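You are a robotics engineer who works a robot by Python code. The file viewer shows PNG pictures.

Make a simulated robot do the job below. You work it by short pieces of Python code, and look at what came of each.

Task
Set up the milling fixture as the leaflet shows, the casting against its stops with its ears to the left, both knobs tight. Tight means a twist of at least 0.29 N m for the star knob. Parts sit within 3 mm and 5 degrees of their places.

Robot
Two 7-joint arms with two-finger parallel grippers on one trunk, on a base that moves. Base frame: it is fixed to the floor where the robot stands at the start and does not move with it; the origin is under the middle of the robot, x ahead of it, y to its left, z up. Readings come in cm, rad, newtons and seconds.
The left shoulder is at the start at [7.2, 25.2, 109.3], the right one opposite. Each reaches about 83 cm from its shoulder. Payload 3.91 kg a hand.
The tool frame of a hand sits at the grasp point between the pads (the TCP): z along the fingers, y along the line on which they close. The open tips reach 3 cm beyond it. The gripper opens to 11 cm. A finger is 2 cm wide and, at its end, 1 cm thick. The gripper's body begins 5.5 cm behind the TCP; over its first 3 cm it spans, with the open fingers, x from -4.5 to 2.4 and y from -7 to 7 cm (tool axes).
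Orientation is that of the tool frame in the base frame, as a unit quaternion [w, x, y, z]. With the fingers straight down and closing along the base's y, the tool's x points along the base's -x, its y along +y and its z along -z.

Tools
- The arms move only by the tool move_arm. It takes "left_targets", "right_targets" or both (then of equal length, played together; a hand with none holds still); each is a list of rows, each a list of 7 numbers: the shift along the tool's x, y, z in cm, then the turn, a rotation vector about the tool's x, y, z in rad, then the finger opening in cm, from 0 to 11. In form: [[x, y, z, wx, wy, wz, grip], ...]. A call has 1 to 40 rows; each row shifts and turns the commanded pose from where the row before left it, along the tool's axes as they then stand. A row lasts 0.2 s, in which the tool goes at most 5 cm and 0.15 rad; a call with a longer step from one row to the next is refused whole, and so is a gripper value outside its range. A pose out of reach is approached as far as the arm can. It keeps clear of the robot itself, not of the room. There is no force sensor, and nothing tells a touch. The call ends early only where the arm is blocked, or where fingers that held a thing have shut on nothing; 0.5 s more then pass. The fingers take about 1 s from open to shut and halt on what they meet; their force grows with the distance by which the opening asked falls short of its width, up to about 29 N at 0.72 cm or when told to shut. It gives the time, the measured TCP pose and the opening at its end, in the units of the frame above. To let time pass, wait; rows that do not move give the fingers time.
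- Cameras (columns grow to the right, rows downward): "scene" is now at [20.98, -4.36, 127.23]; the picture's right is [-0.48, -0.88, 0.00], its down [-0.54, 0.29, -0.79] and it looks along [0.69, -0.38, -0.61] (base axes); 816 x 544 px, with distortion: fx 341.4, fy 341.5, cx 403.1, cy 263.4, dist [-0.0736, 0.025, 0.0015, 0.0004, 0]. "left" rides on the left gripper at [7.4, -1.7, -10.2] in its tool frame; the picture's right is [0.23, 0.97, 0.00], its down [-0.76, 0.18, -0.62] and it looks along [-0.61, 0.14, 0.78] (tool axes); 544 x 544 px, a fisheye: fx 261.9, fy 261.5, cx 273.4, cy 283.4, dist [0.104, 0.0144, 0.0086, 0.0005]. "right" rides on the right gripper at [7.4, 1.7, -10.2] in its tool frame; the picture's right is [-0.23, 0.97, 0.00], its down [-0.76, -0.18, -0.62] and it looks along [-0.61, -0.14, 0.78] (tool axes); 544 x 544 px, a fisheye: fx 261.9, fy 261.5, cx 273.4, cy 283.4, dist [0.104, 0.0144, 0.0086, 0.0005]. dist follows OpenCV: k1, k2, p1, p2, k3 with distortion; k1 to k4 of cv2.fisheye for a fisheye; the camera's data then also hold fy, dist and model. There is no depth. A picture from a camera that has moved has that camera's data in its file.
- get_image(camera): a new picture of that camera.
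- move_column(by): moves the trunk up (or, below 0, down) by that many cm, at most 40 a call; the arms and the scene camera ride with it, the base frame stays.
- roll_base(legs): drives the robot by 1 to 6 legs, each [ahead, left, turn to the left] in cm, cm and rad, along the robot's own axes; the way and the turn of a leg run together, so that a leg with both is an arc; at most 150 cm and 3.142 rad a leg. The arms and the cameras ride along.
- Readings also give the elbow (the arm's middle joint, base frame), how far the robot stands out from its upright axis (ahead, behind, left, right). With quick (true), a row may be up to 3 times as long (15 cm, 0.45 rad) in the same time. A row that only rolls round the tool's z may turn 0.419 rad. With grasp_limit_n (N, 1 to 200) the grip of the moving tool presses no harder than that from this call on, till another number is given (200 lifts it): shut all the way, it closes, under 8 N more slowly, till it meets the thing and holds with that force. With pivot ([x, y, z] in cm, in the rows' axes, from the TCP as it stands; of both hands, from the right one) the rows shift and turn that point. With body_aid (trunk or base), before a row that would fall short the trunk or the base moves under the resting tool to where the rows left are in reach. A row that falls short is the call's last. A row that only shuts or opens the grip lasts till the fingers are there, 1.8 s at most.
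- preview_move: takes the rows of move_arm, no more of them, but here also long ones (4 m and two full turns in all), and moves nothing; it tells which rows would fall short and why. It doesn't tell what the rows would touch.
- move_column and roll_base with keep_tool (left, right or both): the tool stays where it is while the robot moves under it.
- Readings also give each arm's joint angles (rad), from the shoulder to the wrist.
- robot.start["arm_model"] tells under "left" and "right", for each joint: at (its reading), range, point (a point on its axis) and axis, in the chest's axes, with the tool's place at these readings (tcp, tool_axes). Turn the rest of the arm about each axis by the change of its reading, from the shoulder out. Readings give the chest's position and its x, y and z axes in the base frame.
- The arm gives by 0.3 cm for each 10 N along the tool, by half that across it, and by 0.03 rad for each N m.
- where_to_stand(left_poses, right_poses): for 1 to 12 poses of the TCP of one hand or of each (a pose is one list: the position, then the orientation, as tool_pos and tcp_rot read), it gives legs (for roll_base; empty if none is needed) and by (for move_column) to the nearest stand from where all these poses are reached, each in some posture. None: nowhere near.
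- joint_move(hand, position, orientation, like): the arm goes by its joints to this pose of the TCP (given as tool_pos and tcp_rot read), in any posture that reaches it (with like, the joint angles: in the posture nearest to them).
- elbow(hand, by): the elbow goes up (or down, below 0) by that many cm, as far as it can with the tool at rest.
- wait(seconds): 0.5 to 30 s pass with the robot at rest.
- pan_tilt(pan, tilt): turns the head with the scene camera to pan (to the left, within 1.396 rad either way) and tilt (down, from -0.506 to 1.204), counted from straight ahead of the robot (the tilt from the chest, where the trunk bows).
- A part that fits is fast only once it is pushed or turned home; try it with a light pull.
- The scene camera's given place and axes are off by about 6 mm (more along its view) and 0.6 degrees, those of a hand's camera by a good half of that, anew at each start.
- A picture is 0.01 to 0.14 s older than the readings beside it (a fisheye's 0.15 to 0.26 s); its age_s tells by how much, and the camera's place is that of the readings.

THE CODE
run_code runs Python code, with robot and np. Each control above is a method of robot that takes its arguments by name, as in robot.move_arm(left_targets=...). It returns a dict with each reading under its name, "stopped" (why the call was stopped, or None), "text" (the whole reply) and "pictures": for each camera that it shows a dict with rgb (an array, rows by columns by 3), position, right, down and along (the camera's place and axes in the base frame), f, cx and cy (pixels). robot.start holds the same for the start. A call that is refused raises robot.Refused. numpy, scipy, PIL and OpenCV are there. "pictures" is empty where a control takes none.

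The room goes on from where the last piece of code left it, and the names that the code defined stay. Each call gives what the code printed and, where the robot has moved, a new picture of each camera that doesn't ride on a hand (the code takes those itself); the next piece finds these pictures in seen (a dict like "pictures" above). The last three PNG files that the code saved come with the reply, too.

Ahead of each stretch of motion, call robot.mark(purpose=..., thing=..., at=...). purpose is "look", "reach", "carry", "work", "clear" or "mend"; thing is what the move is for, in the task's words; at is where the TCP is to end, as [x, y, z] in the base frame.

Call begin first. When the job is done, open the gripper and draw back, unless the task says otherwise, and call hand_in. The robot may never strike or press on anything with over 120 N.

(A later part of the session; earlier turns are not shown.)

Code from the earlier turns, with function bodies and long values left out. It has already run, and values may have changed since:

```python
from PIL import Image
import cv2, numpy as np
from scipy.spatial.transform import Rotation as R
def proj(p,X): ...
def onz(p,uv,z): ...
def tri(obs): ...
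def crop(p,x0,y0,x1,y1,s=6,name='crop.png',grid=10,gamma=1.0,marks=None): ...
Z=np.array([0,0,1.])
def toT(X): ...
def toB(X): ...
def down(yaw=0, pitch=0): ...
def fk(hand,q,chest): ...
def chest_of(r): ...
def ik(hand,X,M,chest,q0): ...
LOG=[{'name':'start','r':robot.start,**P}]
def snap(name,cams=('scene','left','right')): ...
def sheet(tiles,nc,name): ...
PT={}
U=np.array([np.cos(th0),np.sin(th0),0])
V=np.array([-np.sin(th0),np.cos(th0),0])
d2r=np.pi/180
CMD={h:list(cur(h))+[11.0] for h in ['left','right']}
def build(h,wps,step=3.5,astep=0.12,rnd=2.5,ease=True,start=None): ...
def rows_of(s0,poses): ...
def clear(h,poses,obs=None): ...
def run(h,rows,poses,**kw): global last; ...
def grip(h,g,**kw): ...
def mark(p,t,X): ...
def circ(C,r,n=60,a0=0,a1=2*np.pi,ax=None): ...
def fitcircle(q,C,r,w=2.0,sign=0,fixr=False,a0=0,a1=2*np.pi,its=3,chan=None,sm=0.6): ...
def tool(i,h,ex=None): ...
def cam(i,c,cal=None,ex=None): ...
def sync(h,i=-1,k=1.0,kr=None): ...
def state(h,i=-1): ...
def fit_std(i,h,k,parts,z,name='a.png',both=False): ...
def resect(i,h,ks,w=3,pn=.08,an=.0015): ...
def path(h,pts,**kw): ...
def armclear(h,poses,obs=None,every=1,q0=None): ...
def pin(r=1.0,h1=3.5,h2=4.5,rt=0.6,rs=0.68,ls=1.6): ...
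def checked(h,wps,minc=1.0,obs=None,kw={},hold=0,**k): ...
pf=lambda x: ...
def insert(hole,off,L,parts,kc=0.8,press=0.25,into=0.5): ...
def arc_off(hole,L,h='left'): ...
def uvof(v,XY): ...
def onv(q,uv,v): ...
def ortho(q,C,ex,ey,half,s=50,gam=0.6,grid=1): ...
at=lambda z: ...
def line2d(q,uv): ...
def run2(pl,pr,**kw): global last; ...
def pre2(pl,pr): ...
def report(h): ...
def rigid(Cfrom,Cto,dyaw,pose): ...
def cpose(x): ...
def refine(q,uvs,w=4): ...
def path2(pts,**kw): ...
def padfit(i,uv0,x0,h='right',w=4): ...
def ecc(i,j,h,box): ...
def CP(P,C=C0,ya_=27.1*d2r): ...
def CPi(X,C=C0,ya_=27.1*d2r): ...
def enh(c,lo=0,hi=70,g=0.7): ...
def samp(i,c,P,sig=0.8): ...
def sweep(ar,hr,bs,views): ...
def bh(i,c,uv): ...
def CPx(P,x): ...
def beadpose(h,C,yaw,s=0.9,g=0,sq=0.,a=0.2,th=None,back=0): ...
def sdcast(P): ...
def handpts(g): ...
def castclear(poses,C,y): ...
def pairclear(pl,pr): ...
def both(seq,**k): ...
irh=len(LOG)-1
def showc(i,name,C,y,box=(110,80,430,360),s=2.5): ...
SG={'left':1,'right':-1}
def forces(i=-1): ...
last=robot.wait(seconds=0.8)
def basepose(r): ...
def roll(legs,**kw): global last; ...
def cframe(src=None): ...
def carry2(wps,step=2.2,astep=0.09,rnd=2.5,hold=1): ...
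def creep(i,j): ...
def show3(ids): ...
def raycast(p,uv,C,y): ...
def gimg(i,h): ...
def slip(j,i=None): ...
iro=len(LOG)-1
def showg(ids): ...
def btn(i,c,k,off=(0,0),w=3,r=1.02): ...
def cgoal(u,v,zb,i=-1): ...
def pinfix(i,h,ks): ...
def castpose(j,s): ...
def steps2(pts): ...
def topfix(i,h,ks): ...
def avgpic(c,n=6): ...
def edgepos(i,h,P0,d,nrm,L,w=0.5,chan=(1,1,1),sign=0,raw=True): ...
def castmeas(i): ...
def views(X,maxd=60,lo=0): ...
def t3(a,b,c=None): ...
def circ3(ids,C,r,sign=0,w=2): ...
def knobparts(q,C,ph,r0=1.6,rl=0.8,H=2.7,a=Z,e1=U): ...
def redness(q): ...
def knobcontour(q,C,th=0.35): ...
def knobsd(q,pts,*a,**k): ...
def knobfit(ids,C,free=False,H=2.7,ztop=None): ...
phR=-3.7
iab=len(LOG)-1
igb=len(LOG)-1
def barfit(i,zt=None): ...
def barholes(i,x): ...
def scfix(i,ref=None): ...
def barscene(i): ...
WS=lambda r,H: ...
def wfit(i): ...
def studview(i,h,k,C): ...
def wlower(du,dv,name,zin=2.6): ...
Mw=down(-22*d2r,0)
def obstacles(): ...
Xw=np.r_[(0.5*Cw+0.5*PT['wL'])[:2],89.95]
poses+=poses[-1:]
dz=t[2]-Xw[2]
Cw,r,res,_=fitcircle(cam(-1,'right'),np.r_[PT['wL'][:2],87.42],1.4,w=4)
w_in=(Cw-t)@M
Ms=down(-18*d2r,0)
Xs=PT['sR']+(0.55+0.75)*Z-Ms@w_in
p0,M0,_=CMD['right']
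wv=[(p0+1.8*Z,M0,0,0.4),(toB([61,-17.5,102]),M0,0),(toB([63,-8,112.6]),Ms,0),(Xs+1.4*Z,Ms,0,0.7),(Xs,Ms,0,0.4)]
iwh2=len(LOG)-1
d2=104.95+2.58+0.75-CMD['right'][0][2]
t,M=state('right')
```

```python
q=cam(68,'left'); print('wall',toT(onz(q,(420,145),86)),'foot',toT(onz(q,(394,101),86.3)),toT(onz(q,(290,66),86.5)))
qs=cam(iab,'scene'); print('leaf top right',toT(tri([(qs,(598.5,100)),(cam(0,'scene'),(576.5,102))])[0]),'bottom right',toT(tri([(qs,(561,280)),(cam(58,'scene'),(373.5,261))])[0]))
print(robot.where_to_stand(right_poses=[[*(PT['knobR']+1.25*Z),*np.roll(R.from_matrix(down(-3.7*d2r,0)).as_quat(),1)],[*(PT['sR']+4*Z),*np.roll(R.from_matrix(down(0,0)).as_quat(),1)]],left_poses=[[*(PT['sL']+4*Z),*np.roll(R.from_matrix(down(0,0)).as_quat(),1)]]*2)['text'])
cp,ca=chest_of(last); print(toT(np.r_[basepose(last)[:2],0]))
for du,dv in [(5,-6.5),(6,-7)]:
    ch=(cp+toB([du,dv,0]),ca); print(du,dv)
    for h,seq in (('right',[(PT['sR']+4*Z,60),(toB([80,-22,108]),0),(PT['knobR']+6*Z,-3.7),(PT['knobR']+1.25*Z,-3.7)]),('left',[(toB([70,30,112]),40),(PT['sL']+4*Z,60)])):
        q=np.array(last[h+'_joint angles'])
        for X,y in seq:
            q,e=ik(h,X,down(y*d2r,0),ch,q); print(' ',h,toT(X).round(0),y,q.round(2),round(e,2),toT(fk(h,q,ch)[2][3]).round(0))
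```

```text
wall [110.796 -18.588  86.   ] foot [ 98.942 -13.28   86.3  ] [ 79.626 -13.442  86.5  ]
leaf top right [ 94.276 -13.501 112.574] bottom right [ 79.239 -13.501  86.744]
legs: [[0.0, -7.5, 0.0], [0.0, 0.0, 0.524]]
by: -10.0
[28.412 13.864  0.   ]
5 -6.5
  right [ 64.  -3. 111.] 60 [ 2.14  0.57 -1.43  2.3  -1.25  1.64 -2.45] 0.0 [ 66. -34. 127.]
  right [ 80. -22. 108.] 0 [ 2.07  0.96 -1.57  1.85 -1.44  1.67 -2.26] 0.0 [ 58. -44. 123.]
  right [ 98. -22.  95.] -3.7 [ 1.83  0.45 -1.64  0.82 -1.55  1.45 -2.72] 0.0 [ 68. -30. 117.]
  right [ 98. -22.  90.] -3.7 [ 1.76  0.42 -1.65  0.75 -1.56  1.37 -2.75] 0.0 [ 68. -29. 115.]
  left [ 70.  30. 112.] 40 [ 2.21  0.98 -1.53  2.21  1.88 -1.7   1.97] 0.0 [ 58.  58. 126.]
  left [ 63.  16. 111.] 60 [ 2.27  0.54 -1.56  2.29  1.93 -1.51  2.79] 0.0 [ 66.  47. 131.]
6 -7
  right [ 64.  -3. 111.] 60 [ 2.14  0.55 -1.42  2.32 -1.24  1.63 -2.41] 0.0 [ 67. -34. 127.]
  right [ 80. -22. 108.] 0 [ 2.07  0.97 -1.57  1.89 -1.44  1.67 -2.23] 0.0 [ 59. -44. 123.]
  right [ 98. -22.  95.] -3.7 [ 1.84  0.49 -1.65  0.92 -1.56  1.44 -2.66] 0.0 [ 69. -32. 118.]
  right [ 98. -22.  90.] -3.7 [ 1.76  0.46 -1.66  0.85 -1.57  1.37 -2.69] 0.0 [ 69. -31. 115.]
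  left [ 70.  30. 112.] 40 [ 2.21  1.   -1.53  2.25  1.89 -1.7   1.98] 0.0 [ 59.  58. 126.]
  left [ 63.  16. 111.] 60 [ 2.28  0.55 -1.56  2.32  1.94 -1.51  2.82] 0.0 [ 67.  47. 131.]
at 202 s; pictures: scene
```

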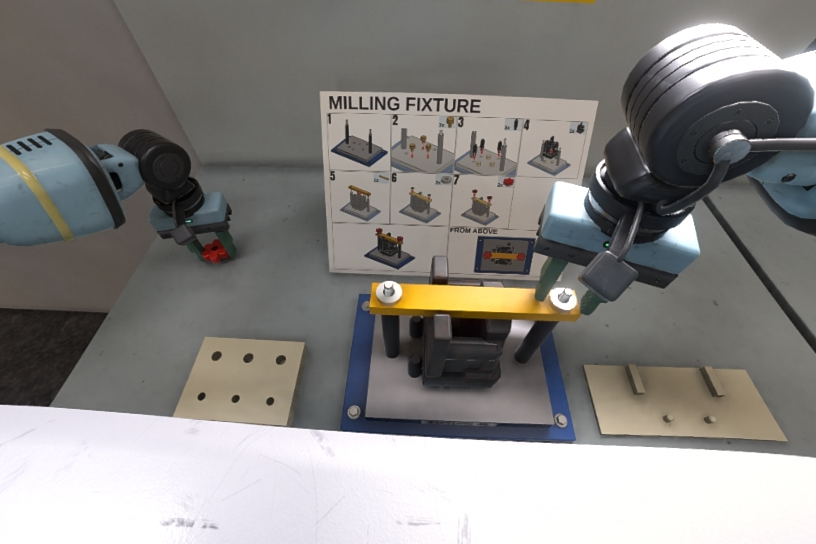

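```python
PT['sL']=toB([63.42,16.03,107.1]); PT['sR']=toB([63.44,-2.96,107.12])
off=toB([5,-6.5,0]); MkR=down(phR*d2r,0); XkR=PT['knobR']+1.1*Z
MsL=down(62*d2r,0); kinL=np.array([-0.112,-0.014,1.07]); XsL=PT['sL']+(0.6+2.68)*Z-MsL@kinL
p0,M0,_=CMD['left']; pl=build('left',[(p0+2*Z,M0,0,0.5),(toB([72,40,108]),down(35*d2r,0),0),(XsL-off+2.6*Z,MsL,0)],step=3.6,rnd=3)[1]
p0,M0,_=CMD['right']; pr=build('right',[(p0+4.2*Z,M0,3.8,0.5),(toB([69,-11,112.5]),down(-10*d2r,0),5),(toB([83,-19,103]),MkR,6.2)],step=2.8,rnd=1.5)[1]
n=max(len(pl),len(pr)); pl+=pl[-1:]*(n-len(pl)); pr+=pr[-1:]*(n-len(pr))
for h,p in zip(SG,(pl,pr)):
    c=clear(h,p[3:]+[(p[-1][0]+f*off,*p[-1][1:]) for f in (0.5,1)]); a=armclear(h,p); print(c,a); assert min(v[0] for v in c.values())>1.3 and min(v[0] for v in a[0].values())>2
assert pre2(pl,pr)
mark('reach','right star knob (right hand), while the left hand carries its knob to the left stud',XkR)
run2(pl,pr); snap('pre roll'); sync('left',k=0.5); sync('right',k=0.5)
roll([[5,-6.5,0]]); snap('knob stand'); iks=len(LOG)-1; state('left'); state('right')
crop(LOG[-1]['scene'],200,130,700,460,3,'a.png',gamma=0.7,grid=20,marks=proj(cam(-1,'scene'),[PT[k] for k in ('sL','sR','knobR','plFL','plFR')]))
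sheet([crop(LOG[-1][h],50,20,500,380,1.8,None,grid=20,marks=proj(cam(-1,h),[PT['sL'],PT['knobR']])) for h in SG],2,'b.png')
```

```text
{'sL': (3.7, 14, 'fin'), 'sR': (16.86, 14, 'fin'), 'leaf': (13.58, 1, 'body'), 'cast': (6.29, 14, 'fin'), 'bar': (6.05, 14, 'fin')} ({'sL': (20.9, 12), 'sR': (30.0, 15), 'leaf': (16.5, 0), 'cast': (24.1, 14), 'bar': (22.6, 11)}, array([ 2.264,  0.535, -1.456,  2.25 ,  1.994, -1.604,  2.833]))
{'sL': (15.47, 0, 'fin'), 'sR': (2.02, 0, 'fin'), 'leaf': (1.52, 11, 'fin'), 'cast': (6.24, 0, 'fin'), 'bar': (4.37, 0, 'fin')} ({'sL': (21.4, 0), 'sR': (15.0, 0), 'leaf': (8.9, 15), 'cast': (19.5, 0), 'bar': (16.6, 0)}, array([ 2.019,  0.842, -1.679,  1.481, -1.496,  1.552, -2.454]))
16 every row is in reach
left t 205.5 tcp(T) [ 58.143  22.745 113.92 ] err [-0.212  0.308 -0.13 ] rot err mrad [ 1.8 -4.1 -4.1] gap 4.44 stopped None q [2.232, 0.543, -1.431, 2.271, 1.977, -1.623, 2.845]
right t 205.5 tcp(T) [ 82.869 -19.076 103.05 ] err [-0.131 -0.076  0.05 ] rot err mrad [3.8 1.2 6.4] gap 6.13 stopped None q [2.004, 0.846, -1.663, 1.487, -1.501, 1.557, -2.456]
left t 207.3 tcp(T) [ 62.659  16.166 113.92 ] err [-0.012  0.111 -0.071] rot err mrad [ 0.7 -1.4 -1.1] gap 4.44 stopped None q [2.232, 0.543, -1.431, 2.272, 1.977, -1.623, 2.845]
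right t 207.3 tcp(T) [ 87.659 -25.535 103.23 ] err [0.338 0.053 0.171] rot err mrad [1.8 0.4 5.5] gap 6.13 stopped None q [2.005, 0.845, -1.663, 1.485, -1.499, 1.557, -2.456]
base T [32.839  7.418  0.   ] -0.01200000000000001
est [ 62.783  16.112 113.884] est-cmd [ 0.112  0.057 -0.107] [ 0.694 -2.836 -1.865]
est [ 87.678 -25.629 103.162] est-cmd [ 0.358 -0.042  0.103] [1.917 0.63  3.804]
at 207 s; pictures: scene, a.png, b.png
```

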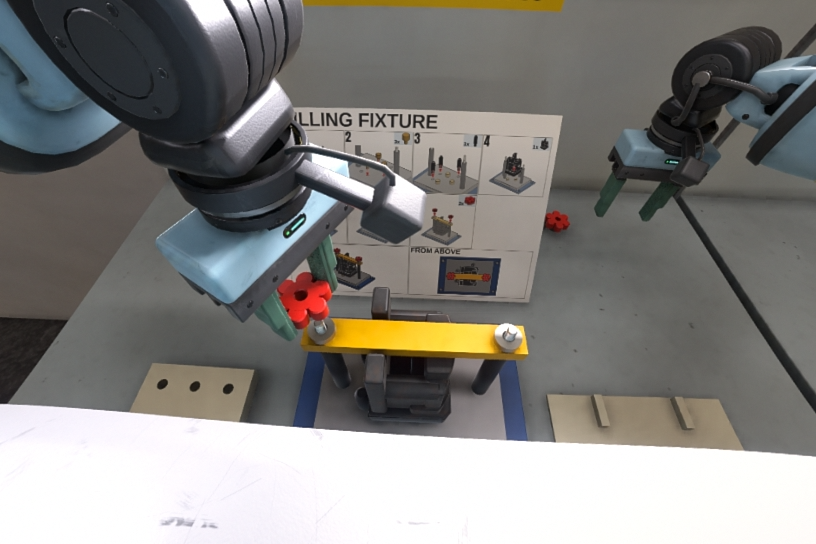

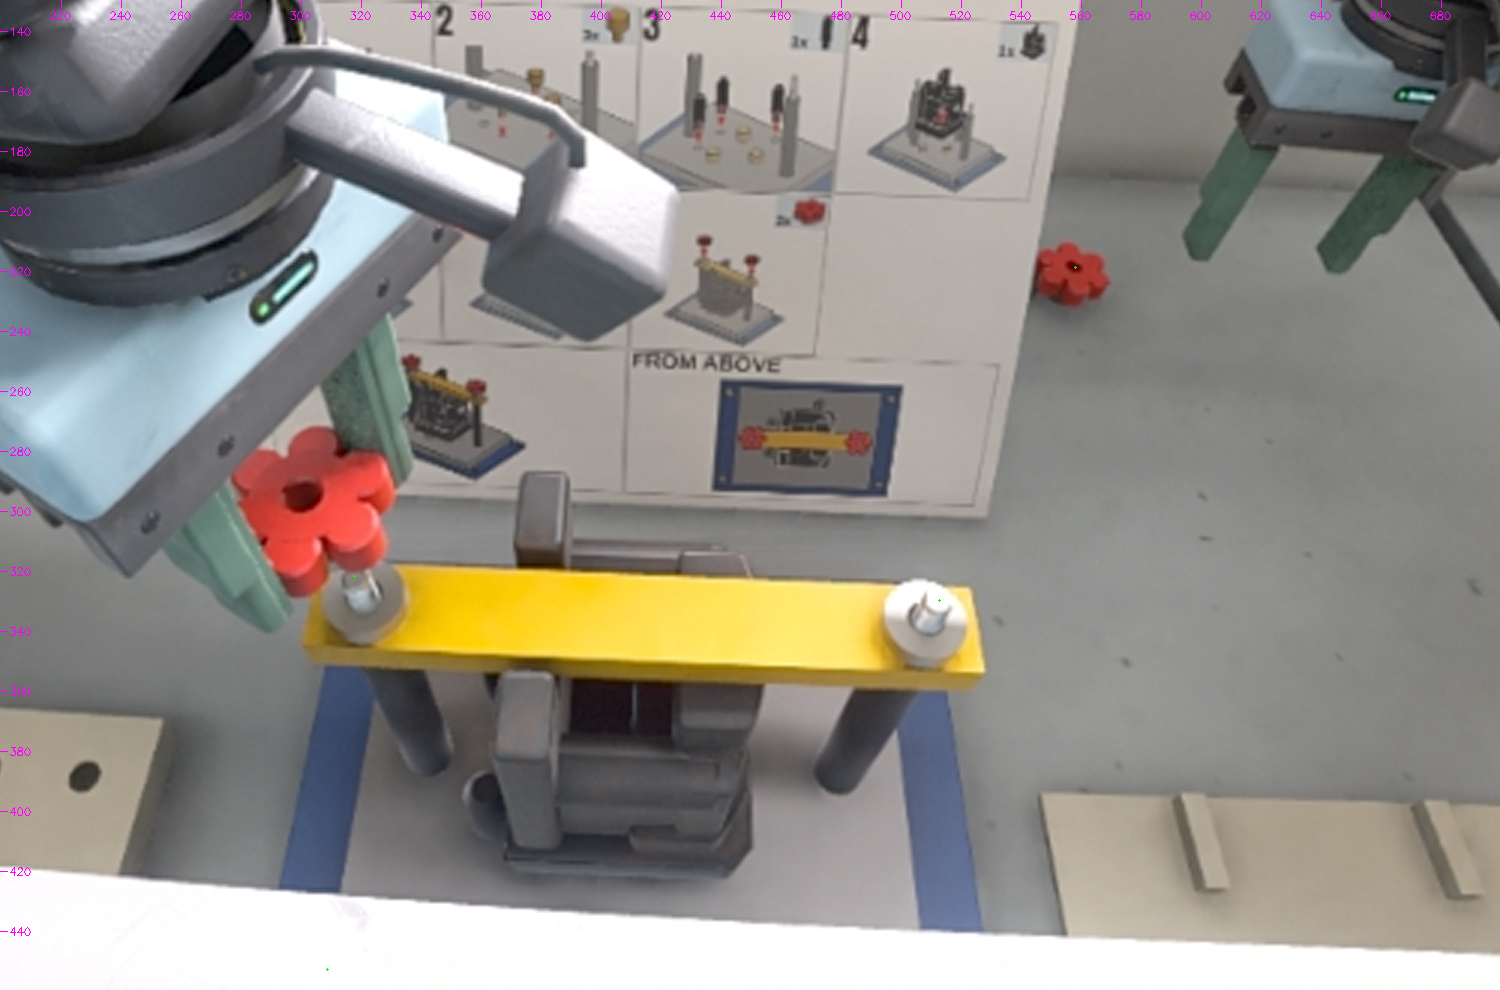

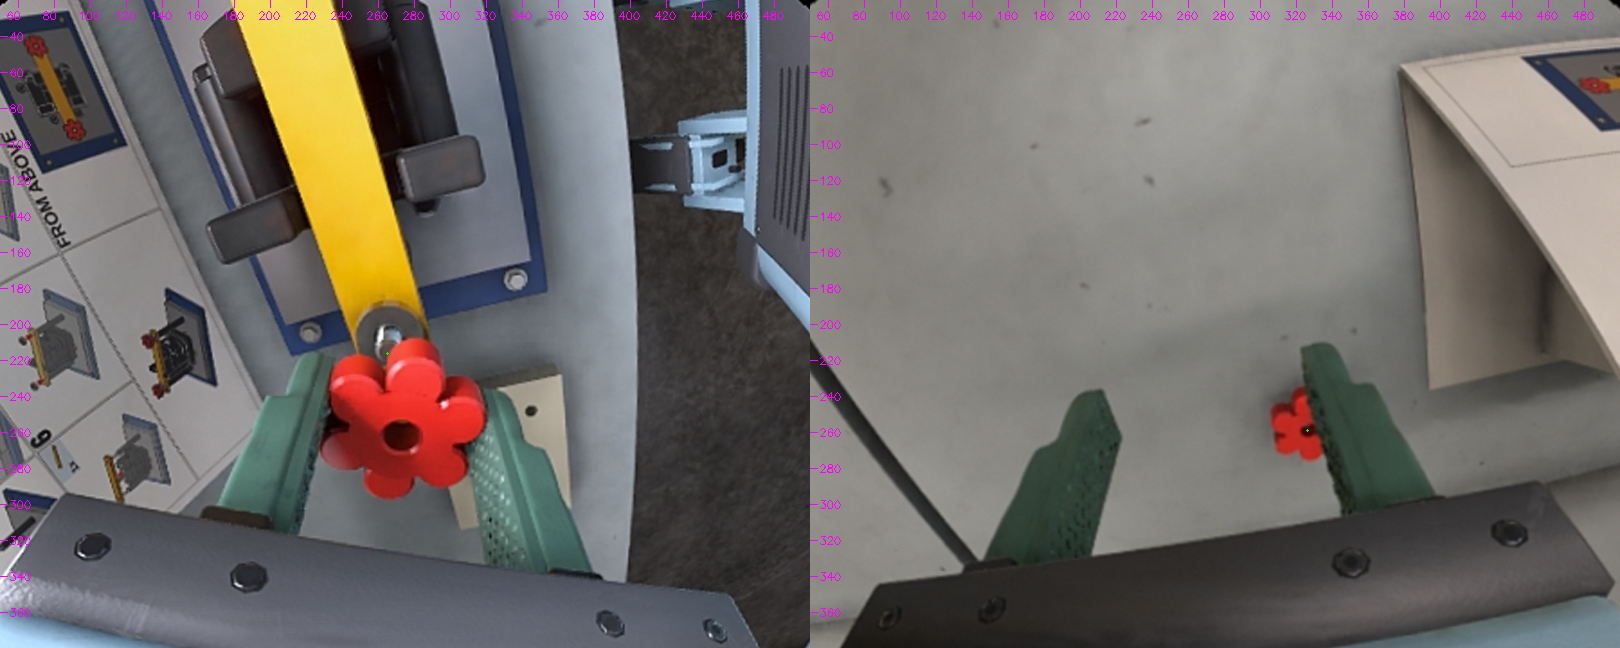

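```python
def khole(i,h,kin):
    t,M=tool(i,h); q=cam(i,h); C,r,res,_=fitcircle(q,t+M@kin,0.52,w=3,sign=1,chan=(1,0,0)); qs=cam(i,'scene')
    Cs,rs,ress,_=fitcircle(qs,t+M@kin,0.52,w=3,sign=1,chan=(1,0,0)); X,rr=tri([(q,proj(q,C)),(qs,proj(qs,Cs))])
    print(h,'hole in hand',((C-t)@M).round(3),round(r,3),'scene-hand',toT(Cs-C).round(2),round(rs,2),round(ress,2),'tri in hand',((X-t)@M).round(2),rr); return C,Cs,X
khole(iks,'left',kinL); khole(iks-1,'left',kinL); print(ecc(igb,iks,'left',(240,228,312,290)))
sync('left',k=0.7); sync('right',k=0.8)
pl=build('left',[(XsL+1.0*Z,MsL,0),(XsL,MsL,0,0.5)],step=1.0)[1]
pr=build('right',[(XkR+7*Z-1.0*V-1*U,MkR,6.2),(XkR+4.0*Z,MkR,6.2,0.6)],step=3,rnd=2)[1]
n=max(len(pl),len(pr))+2; pl+=pl[-1:]*(n-len(pl)); pr+=pr[-1:]*(n-len(pr))
print(clear('right',pr+[(XkR,MkR,6)]),armclear('right',pr+[(XkR,MkR,6)]))
assert pre2(pl,pr+[(XkR,MkR,6)])
run2(pl,pr); snap('knobL hover'); ikh=len(LOG)-1; state('left'); state('right')
C,Cs,X=khole(ikh,'left',kinL); print(toT(C-PT['sL']),toT(Cs-PT['sL']),toT(X-PT['sL']))
crop(LOG[-1]['scene'],240,250,560,400,4.5,'a.png',gamma=0.7,grid=20,marks=proj(cam(-1,'scene'),[PT[k] for k in ('sL','sR')]))
sheet([crop(LOG[-1][h],150,100,400,330,3.2,None,grid=20,marks=proj(cam(-1,h),np.r_[[PT['sL'],PT['knobR']],circ(np.r_[PT['sL'][:2],105.75],1.4,24)])) for h in SG],2,'b.png')
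```

```text
left hole in hand [-0.112 -0.021  1.07 ] 0.526 scene-hand [0.04 0.03 0.  ] 0.53 0.11 tri in hand [-0.12 -0.02  1.05] [0.02, 0.02]
left hole in hand [-0.113 -0.023  1.07 ] 0.527 scene-hand [0.   0.04 0.  ] 0.55 0.25 tri in hand [-0.16 -0.02  1.12] [0.016, 0.016]
(0.8213801985455127, array([-0.833, -0.223]))
{'sL': (40.29, 0, 'cam'), 'sR': (24.01, 0, 'cam'), 'leaf': (4.27, 3, 'body'), 'cast': (27.77, 0, 'cam'), 'bar': (22.62, 0, 'cam')} ({'sL': (40.9, 10), 'sR': (24.1, 10), 'leaf': (4.2, 10), 'cast': (28.5, 10), 'bar': (22.8, 10)}, array([ 1.76 ,  0.4  , -1.687,  0.722, -1.53 ,  1.355, -2.763]))
11 every row is in reach
left t 209.4 tcp(T) [ 63.463  16.038 111.5  ] err [0.107 0.1   0.05 ] rot err mrad [ 4.1  1.8 -3.7] gap 4.44 stopped None q [2.185, 0.541, -1.475, 2.281, 1.909, -1.597, 2.847]
right t 209.4 tcp(T) [ 97.982 -22.308  93.83 ] err [ 0.092 -0.148  0.08 ] rot err mrad [3.2 3.1 6.4] gap 6.13 stopped None q [1.82, 0.428, -1.663, 0.777, -1.531, 1.426, -2.744]
est [ 63.446  15.906 111.484] est-cmd [ 0.091 -0.032  0.034] [ 3.457  0.138 -2.225]
est [ 97.962 -22.309  93.856] est-cmd [ 0.072 -0.149  0.106] [2.928 2.27  5.452]
left hole in hand [-0.116 -0.024  1.07 ] 0.522 scene-hand [-0.03  0.03  0.  ] 0.51 0.11 tri in hand [-0.17 -0.01  1.15] [0.002, 0.002]
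[ 0.101 -0.029  3.315] [ 0.075 -0.001  3.315] [0.116 0.022 3.239]
at 209 s; pictures: scene, a.png, b.png
```

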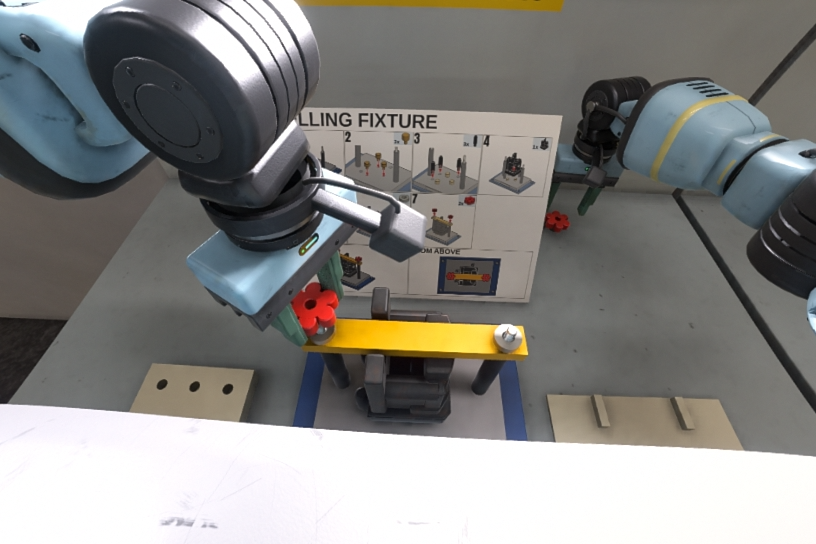

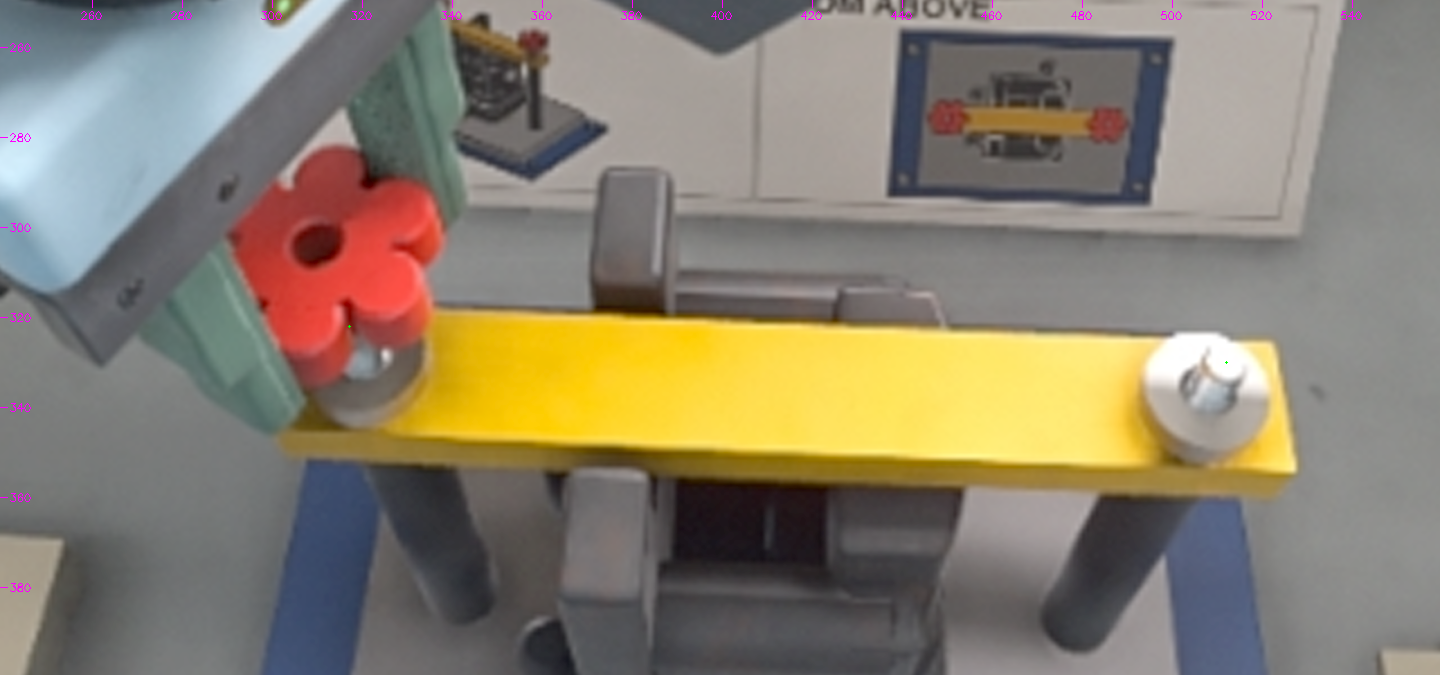

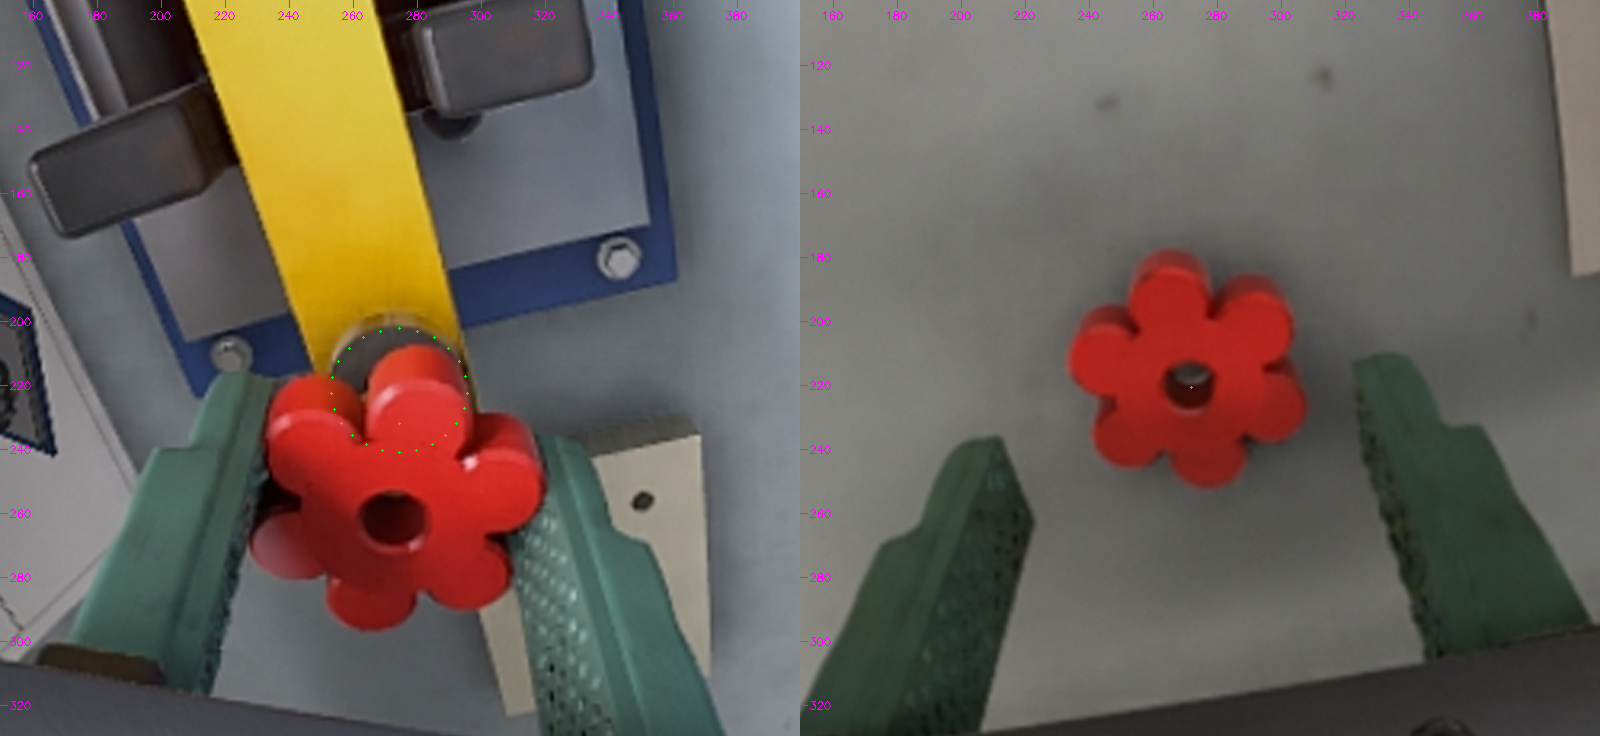

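```python
t=[]
for i,c,X in [(58,'left',PT['knobR']),(67,'left',PT['knobR']),(53,'left',PT['knobR']),(0,'scene',PT['knobR']),(68,'left',PT['knobR']),(iks-1,'scene',tool(iks-1,'left')[0]-1.07*Z)]:
    q=cam(i,c); d=X-1.3*Z-q['position']; d/=np.linalg.norm(d); ex=np.cross(d,Z); ex/=np.linalg.norm(ex); ey=np.cross(ex,d); print(i,c,np.degrees(np.arcsin(-d[2])).round(0))
    t.append(ortho(q,X-1.3*Z,ex,ey,4,s=60,gam=0.6))
sheet(t,3,'a.png')
crop(LOG[iro]['right'],390,0,544,260,5,'b.png',gamma=0.8,grid=20);
```

```text
58 left 32.0
67 left 38.0
53 left 39.0
0 scene 25.0
68 left 40.0
93 scene 56.0
at 209 s; pictures: a.png, b.png
```

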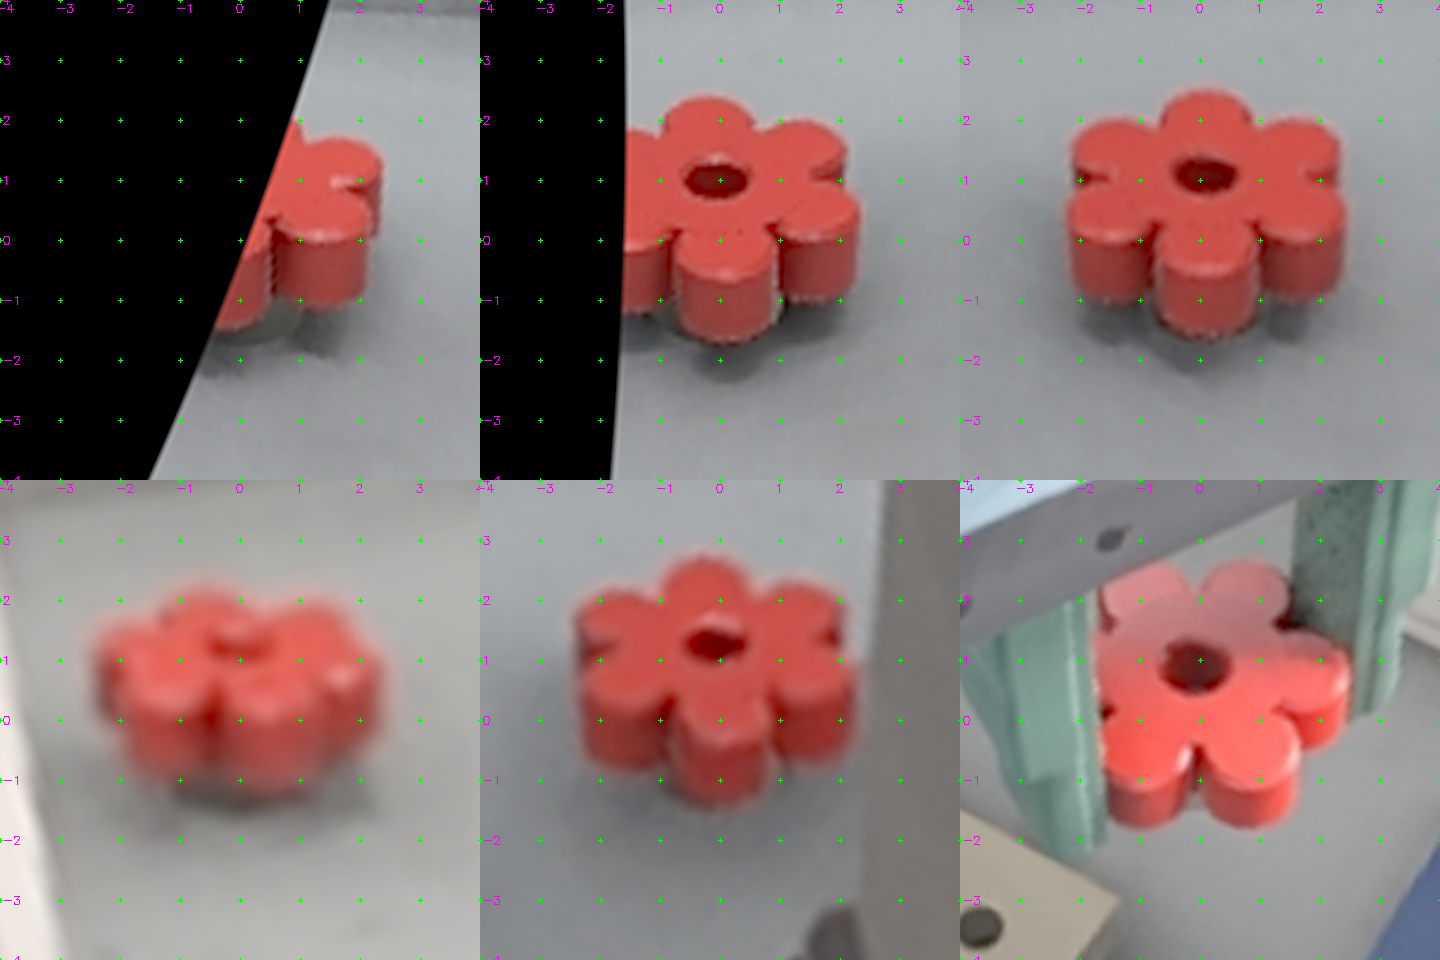

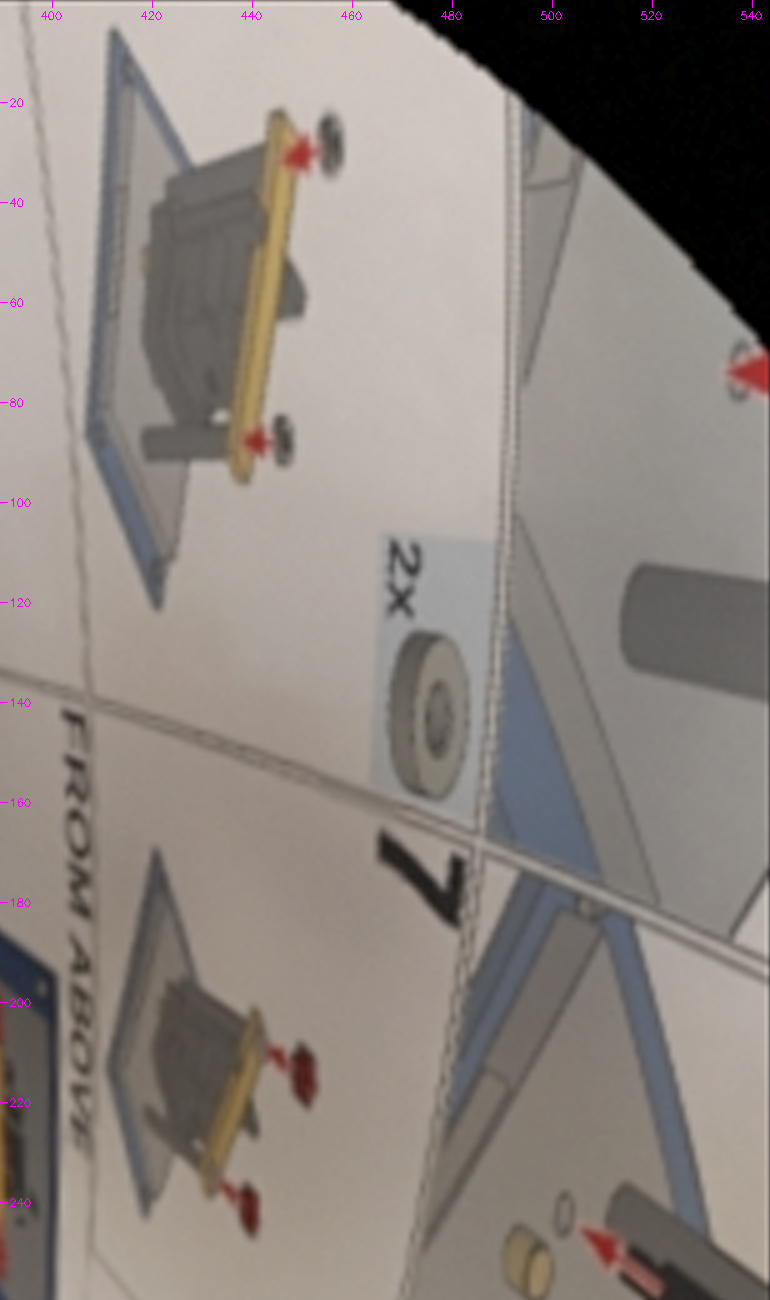

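```python
Ck,r,res,_=fitcircle(cam(ikh,'right'),PT['knobR'],0.52,w=3,sign=1,chan=(1,-0.5,-0.5)); k2=knobfit([(ikh,'right')],PT['knobR'],H=1.4); print(toT(Ck),r,res)
PT['knobR']=0.35*Ck+0.35*toB([k2[0],k2[1],88.65])+0.3*PT['knobR']; phR=k2[2]; assert abs(phR+3.7)<3
sync('right',k=0.6,kr=0.5); MkR=down(phR*d2r,0); XkR=PT['knobR']+1.1*Z
p0,M0,_=CMD['left']
pl=[(p0+toB([-0.06,0.01,z]),M0,0) for z in (-0.2,-0.45,-0.7,-0.88,-1.0,-1.0)]
pr=build('right',[(XkR,MkR,5.8)],step=1.5)[1]; pr+=pr[-1:]*(6-len(pr))
mark('carry','left star knob onto its stud; the right hand takes the other knob',pl[-1][0])
run2(pl+[pl[-1]],pr+[(XkR,MkR,0)],grasp_limit_n=200); snap('knobL on'); iko=len(LOG)-1; state('left'); state('right')
C,Cs,X=khole(iko,'left',kinL); print(toT(C-PT['sL']),toT(Cs-PT['sL']),toT(X-PT['sL']))
Ck,r,res,_=fitcircle(cam(iko,'right'),PT['knobR'],0.52,w=4,sign=1,chan=(1,-0.5,-0.5)); t,M=tool(iko,'right'); kinR=(Ck-t)@M; print(toT(Ck),r,res,kinR)
crop(LOG[-1]['scene'],240,250,560,400,4.5,'a.png',gamma=0.7,grid=20,marks=proj(cam(-1,'scene'),[PT[k] for k in ('sL','sR')]))
sheet([crop(LOG[-1][h],150,100,400,330,3.2,None,grid=20,marks=proj(cam(-1,h),np.r_[[PT['sL'],PT['knobR']],circ(np.r_[PT['sL'][:2],105.75],1.4,24)])) for h in SG],2,'b.png')
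```

```text
[(95, 'right')] [ 97.9  -22.18  -3.52   0.85] res 0.33
[ 97.877 -22.178  88.65 ] 0.5134838172356642 0.11449977975902972
left t 211.7 tcp(T) [ 63.368  15.865 110.55 ] err [ 0.073 -0.083  0.1  ] rot err mrad [ 4.1  1.8 -3.7] gap 4.44 stopped None q [2.168, 0.538, -1.491, 2.293, 1.881, -1.585, 2.857]
right t 211.7 tcp(T) [ 97.89  -22.253  89.77 ] err [ 0.001 -0.08   0.02 ] rot err mrad [-2.5  1.3  1.4] gap 4.43 stopped None q [1.754, 0.389, -1.67, 0.703, -1.546, 1.365, -2.772]
est [ 63.36   15.815 110.474] est-cmd [ 0.065 -0.133  0.024] [ 4.137  0.123 -2.459]
est [ 98.037 -22.22   89.794] est-cmd [ 0.149 -0.047  0.044] [-3.345  1.867  0.84 ]
left hole in hand [-0.113 -0.024  1.07 ] 0.524 scene-hand [-0.04  0.02  0.  ] 0.52 0.11 tri in hand [-0.16 -0.01  1.15] [0.005, 0.005]
[ 0.014 -0.122  2.304] [-0.022 -0.104  2.304] [ 0.025 -0.075  2.225]
[ 97.926 -22.238  88.65 ] 0.5362700951480482 0.2547898743311994 [ 0.108 -0.02   1.144]
at 212 s; pictures: scene, a.png, b.png
```

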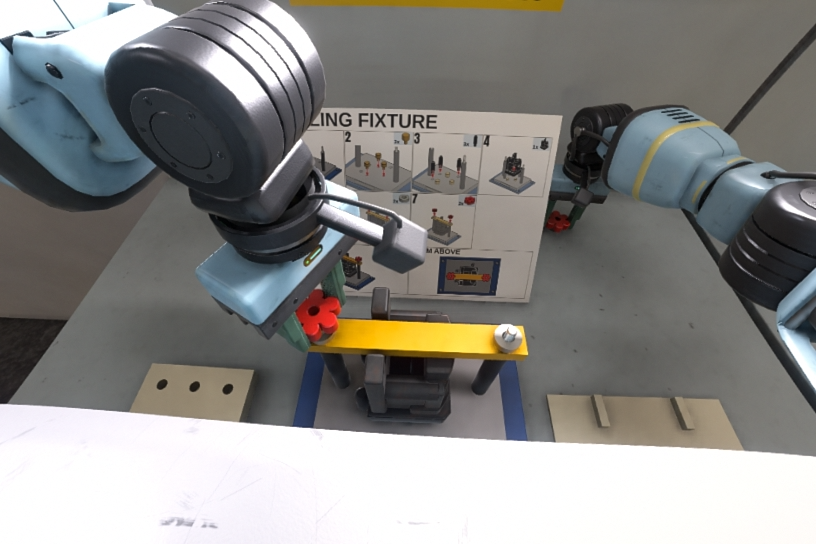

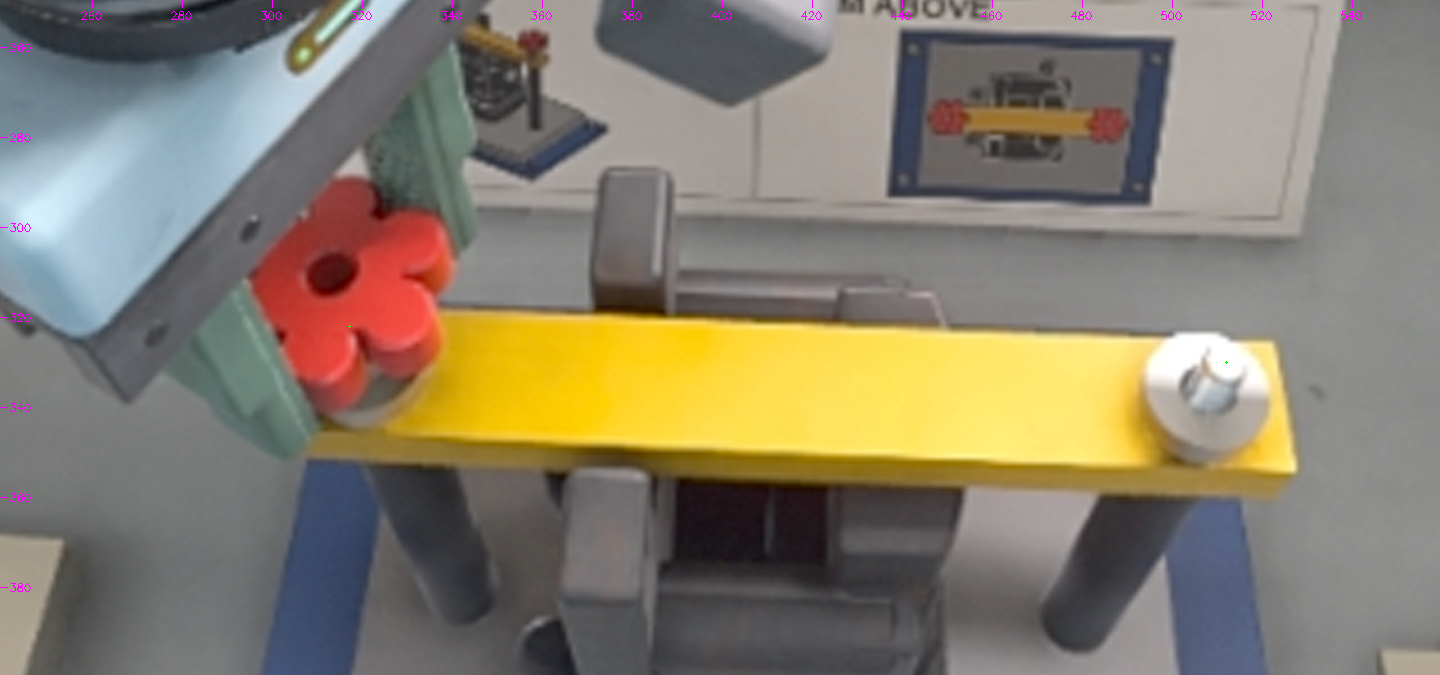

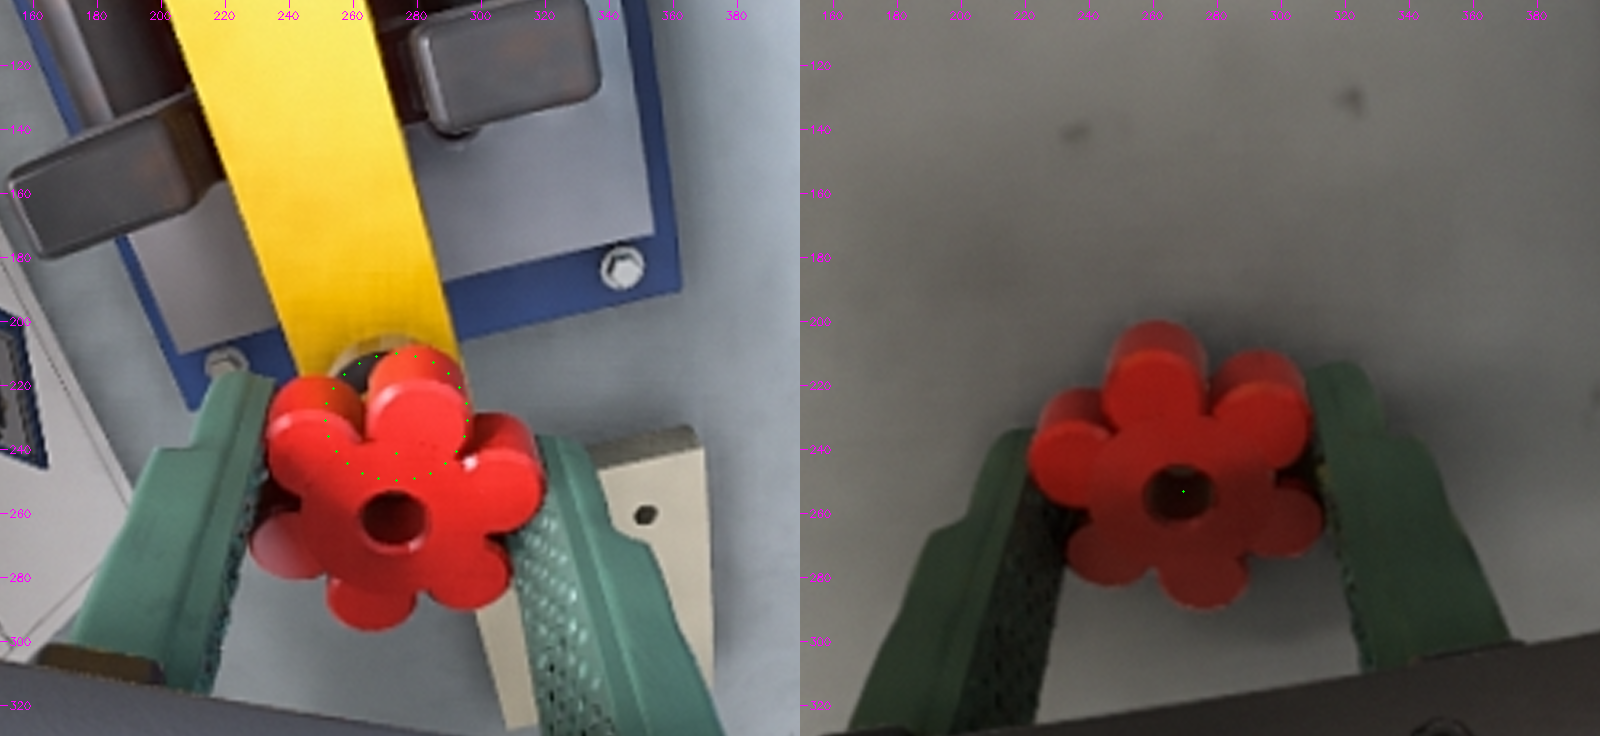

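```python
sync('right',k=0.5)
MsR=down(82*d2r,0); XsR=PT['sR']+(0.6+2.68)*Z-MsR@kinR; p0,M0,_=CMD['right']
pr=build('right',[(p0+2.5*Z,M0,0,0.5),(toB([84,-24,102]),down(5*d2r,0),0),(toB([70,-14,112.5]),down(50*d2r,0),0),(XsR+1.8*Z,MsR,0),(XsR,MsR,0,0.35)],step=3.6,rnd=2)[1]; pr+=pr[-1:]*2
p0,M0,_=CMD['left']; pl=[(p0+toB([0,0.05,z]),M0,0) for z in (-0.1,-0.2,-0.3,-0.4,-0.45)]
c=clear('right',pr[:-4]); a=armclear('right',pr); print(c,a); assert min(v[0] for v in c.values())>1.3 and min(v[0] for v in a[0].values())>2
print(min(pairclear([pl[-1]]*len(pr),pr)))
assert pre2(pl,pr)
mark('carry','right star knob onto its stud',XsR-1.2*Z)
run2(pl,pr); snap('knobR hover'); ikr=len(LOG)-1; state('left'); state('right')
KIN={'left':kinL,'right':kinR}; ST={'left':'sL','right':'sR'}
def kstate(i=-1):
    for h in SG:
        C,Cs,X=khole(i,h,KIN[h]); print('   rel. stud: hand',toT(C-PT[ST[h]]).round(2),'scene',toT(Cs-PT[ST[h]]).round(2),'tri',toT(X-PT[ST[h]]).round(2))
    crop(LOG[i]['scene'],240,250,590,400,4.2,'a.png',gamma=0.7,grid=20,marks=proj(cam(i,'scene'),[PT[k] for k in ('sL','sR')]))
    sheet([crop(LOG[i][h],150,100,400,330,3.2,None,grid=20,marks=proj(cam(i,h),np.r_[[PT[ST[h]]],circ(np.r_[PT[ST[h]][:2],105.75],1.4,24)])) for h in SG],2,'b.png')
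kstate()
```

```text
{'sL': (17.53, 18, 'fin'), 'sR': (2.59, 18, 'fin'), 'leaf': (3.42, 3, 'body'), 'cast': (7.54, 18, 'fin'), 'bar': (4.94, 18, 'fin')} ({'sL': (23.6, 22), 'sR': (17.1, 20), 'leaf': (3.1, 3), 'cast': (22.2, 22), 'bar': (19.0, 22)}, array([ 2.15 ,  0.553, -1.438,  2.283, -1.243,  1.629, -2.83 ]))
3.8
23 every row is in reach
left t 216.4 tcp(T) [ 63.271  15.828 109.99 ] err [-0.025 -0.17  -0.01 ] rot err mrad [ 1.3  1.5 -3.7] gap 4.44 stopped None q [2.155, 0.543, -1.501, 2.297, 1.866, -1.578, 2.854]
right t 216.4 tcp(T) [ 63.411  -2.724 111.38 ] err [-0.024  0.126 -0.164] rot err mrad [ 5.2 -3.  -4.9] gap 4.43 stopped None q [2.149, 0.557, -1.449, 2.286, -1.251, 1.616, -2.827]
est [ 63.343  15.878 110.005] est-cmd [ 0.048 -0.12   0.005] [ 2.247  1.057 -3.096]
est [ 63.394  -2.776 111.379] est-cmd [-0.041  0.074 -0.165] [ 5.429 -1.957 -5.959]
left hole in hand [-0.097 -0.023  1.07 ] 0.521 scene-hand [-0.    0.01  0.  ] 0.53 0.13 tri in hand [-0.11 -0.02  1.09] [0.004, 0.004]
   rel. stud: hand [-0.01 -0.08  1.84] scene [-0.01 -0.06  1.84] tri [-0.01 -0.06  1.82]
right hole in hand [ 0.107 -0.009  1.144] 0.516 scene-hand [-0.28  0.17  0.  ] 0.52 0.47 tri in hand [0.02 0.04 1.39] [0.101, 0.101]
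   rel. stud: hand [-0.05  0.08  3.11] scene [-0.33  0.25  3.11] tri [-0.09  0.18  2.86]
at 216 s; pictures: scene, a.png, b.png
```

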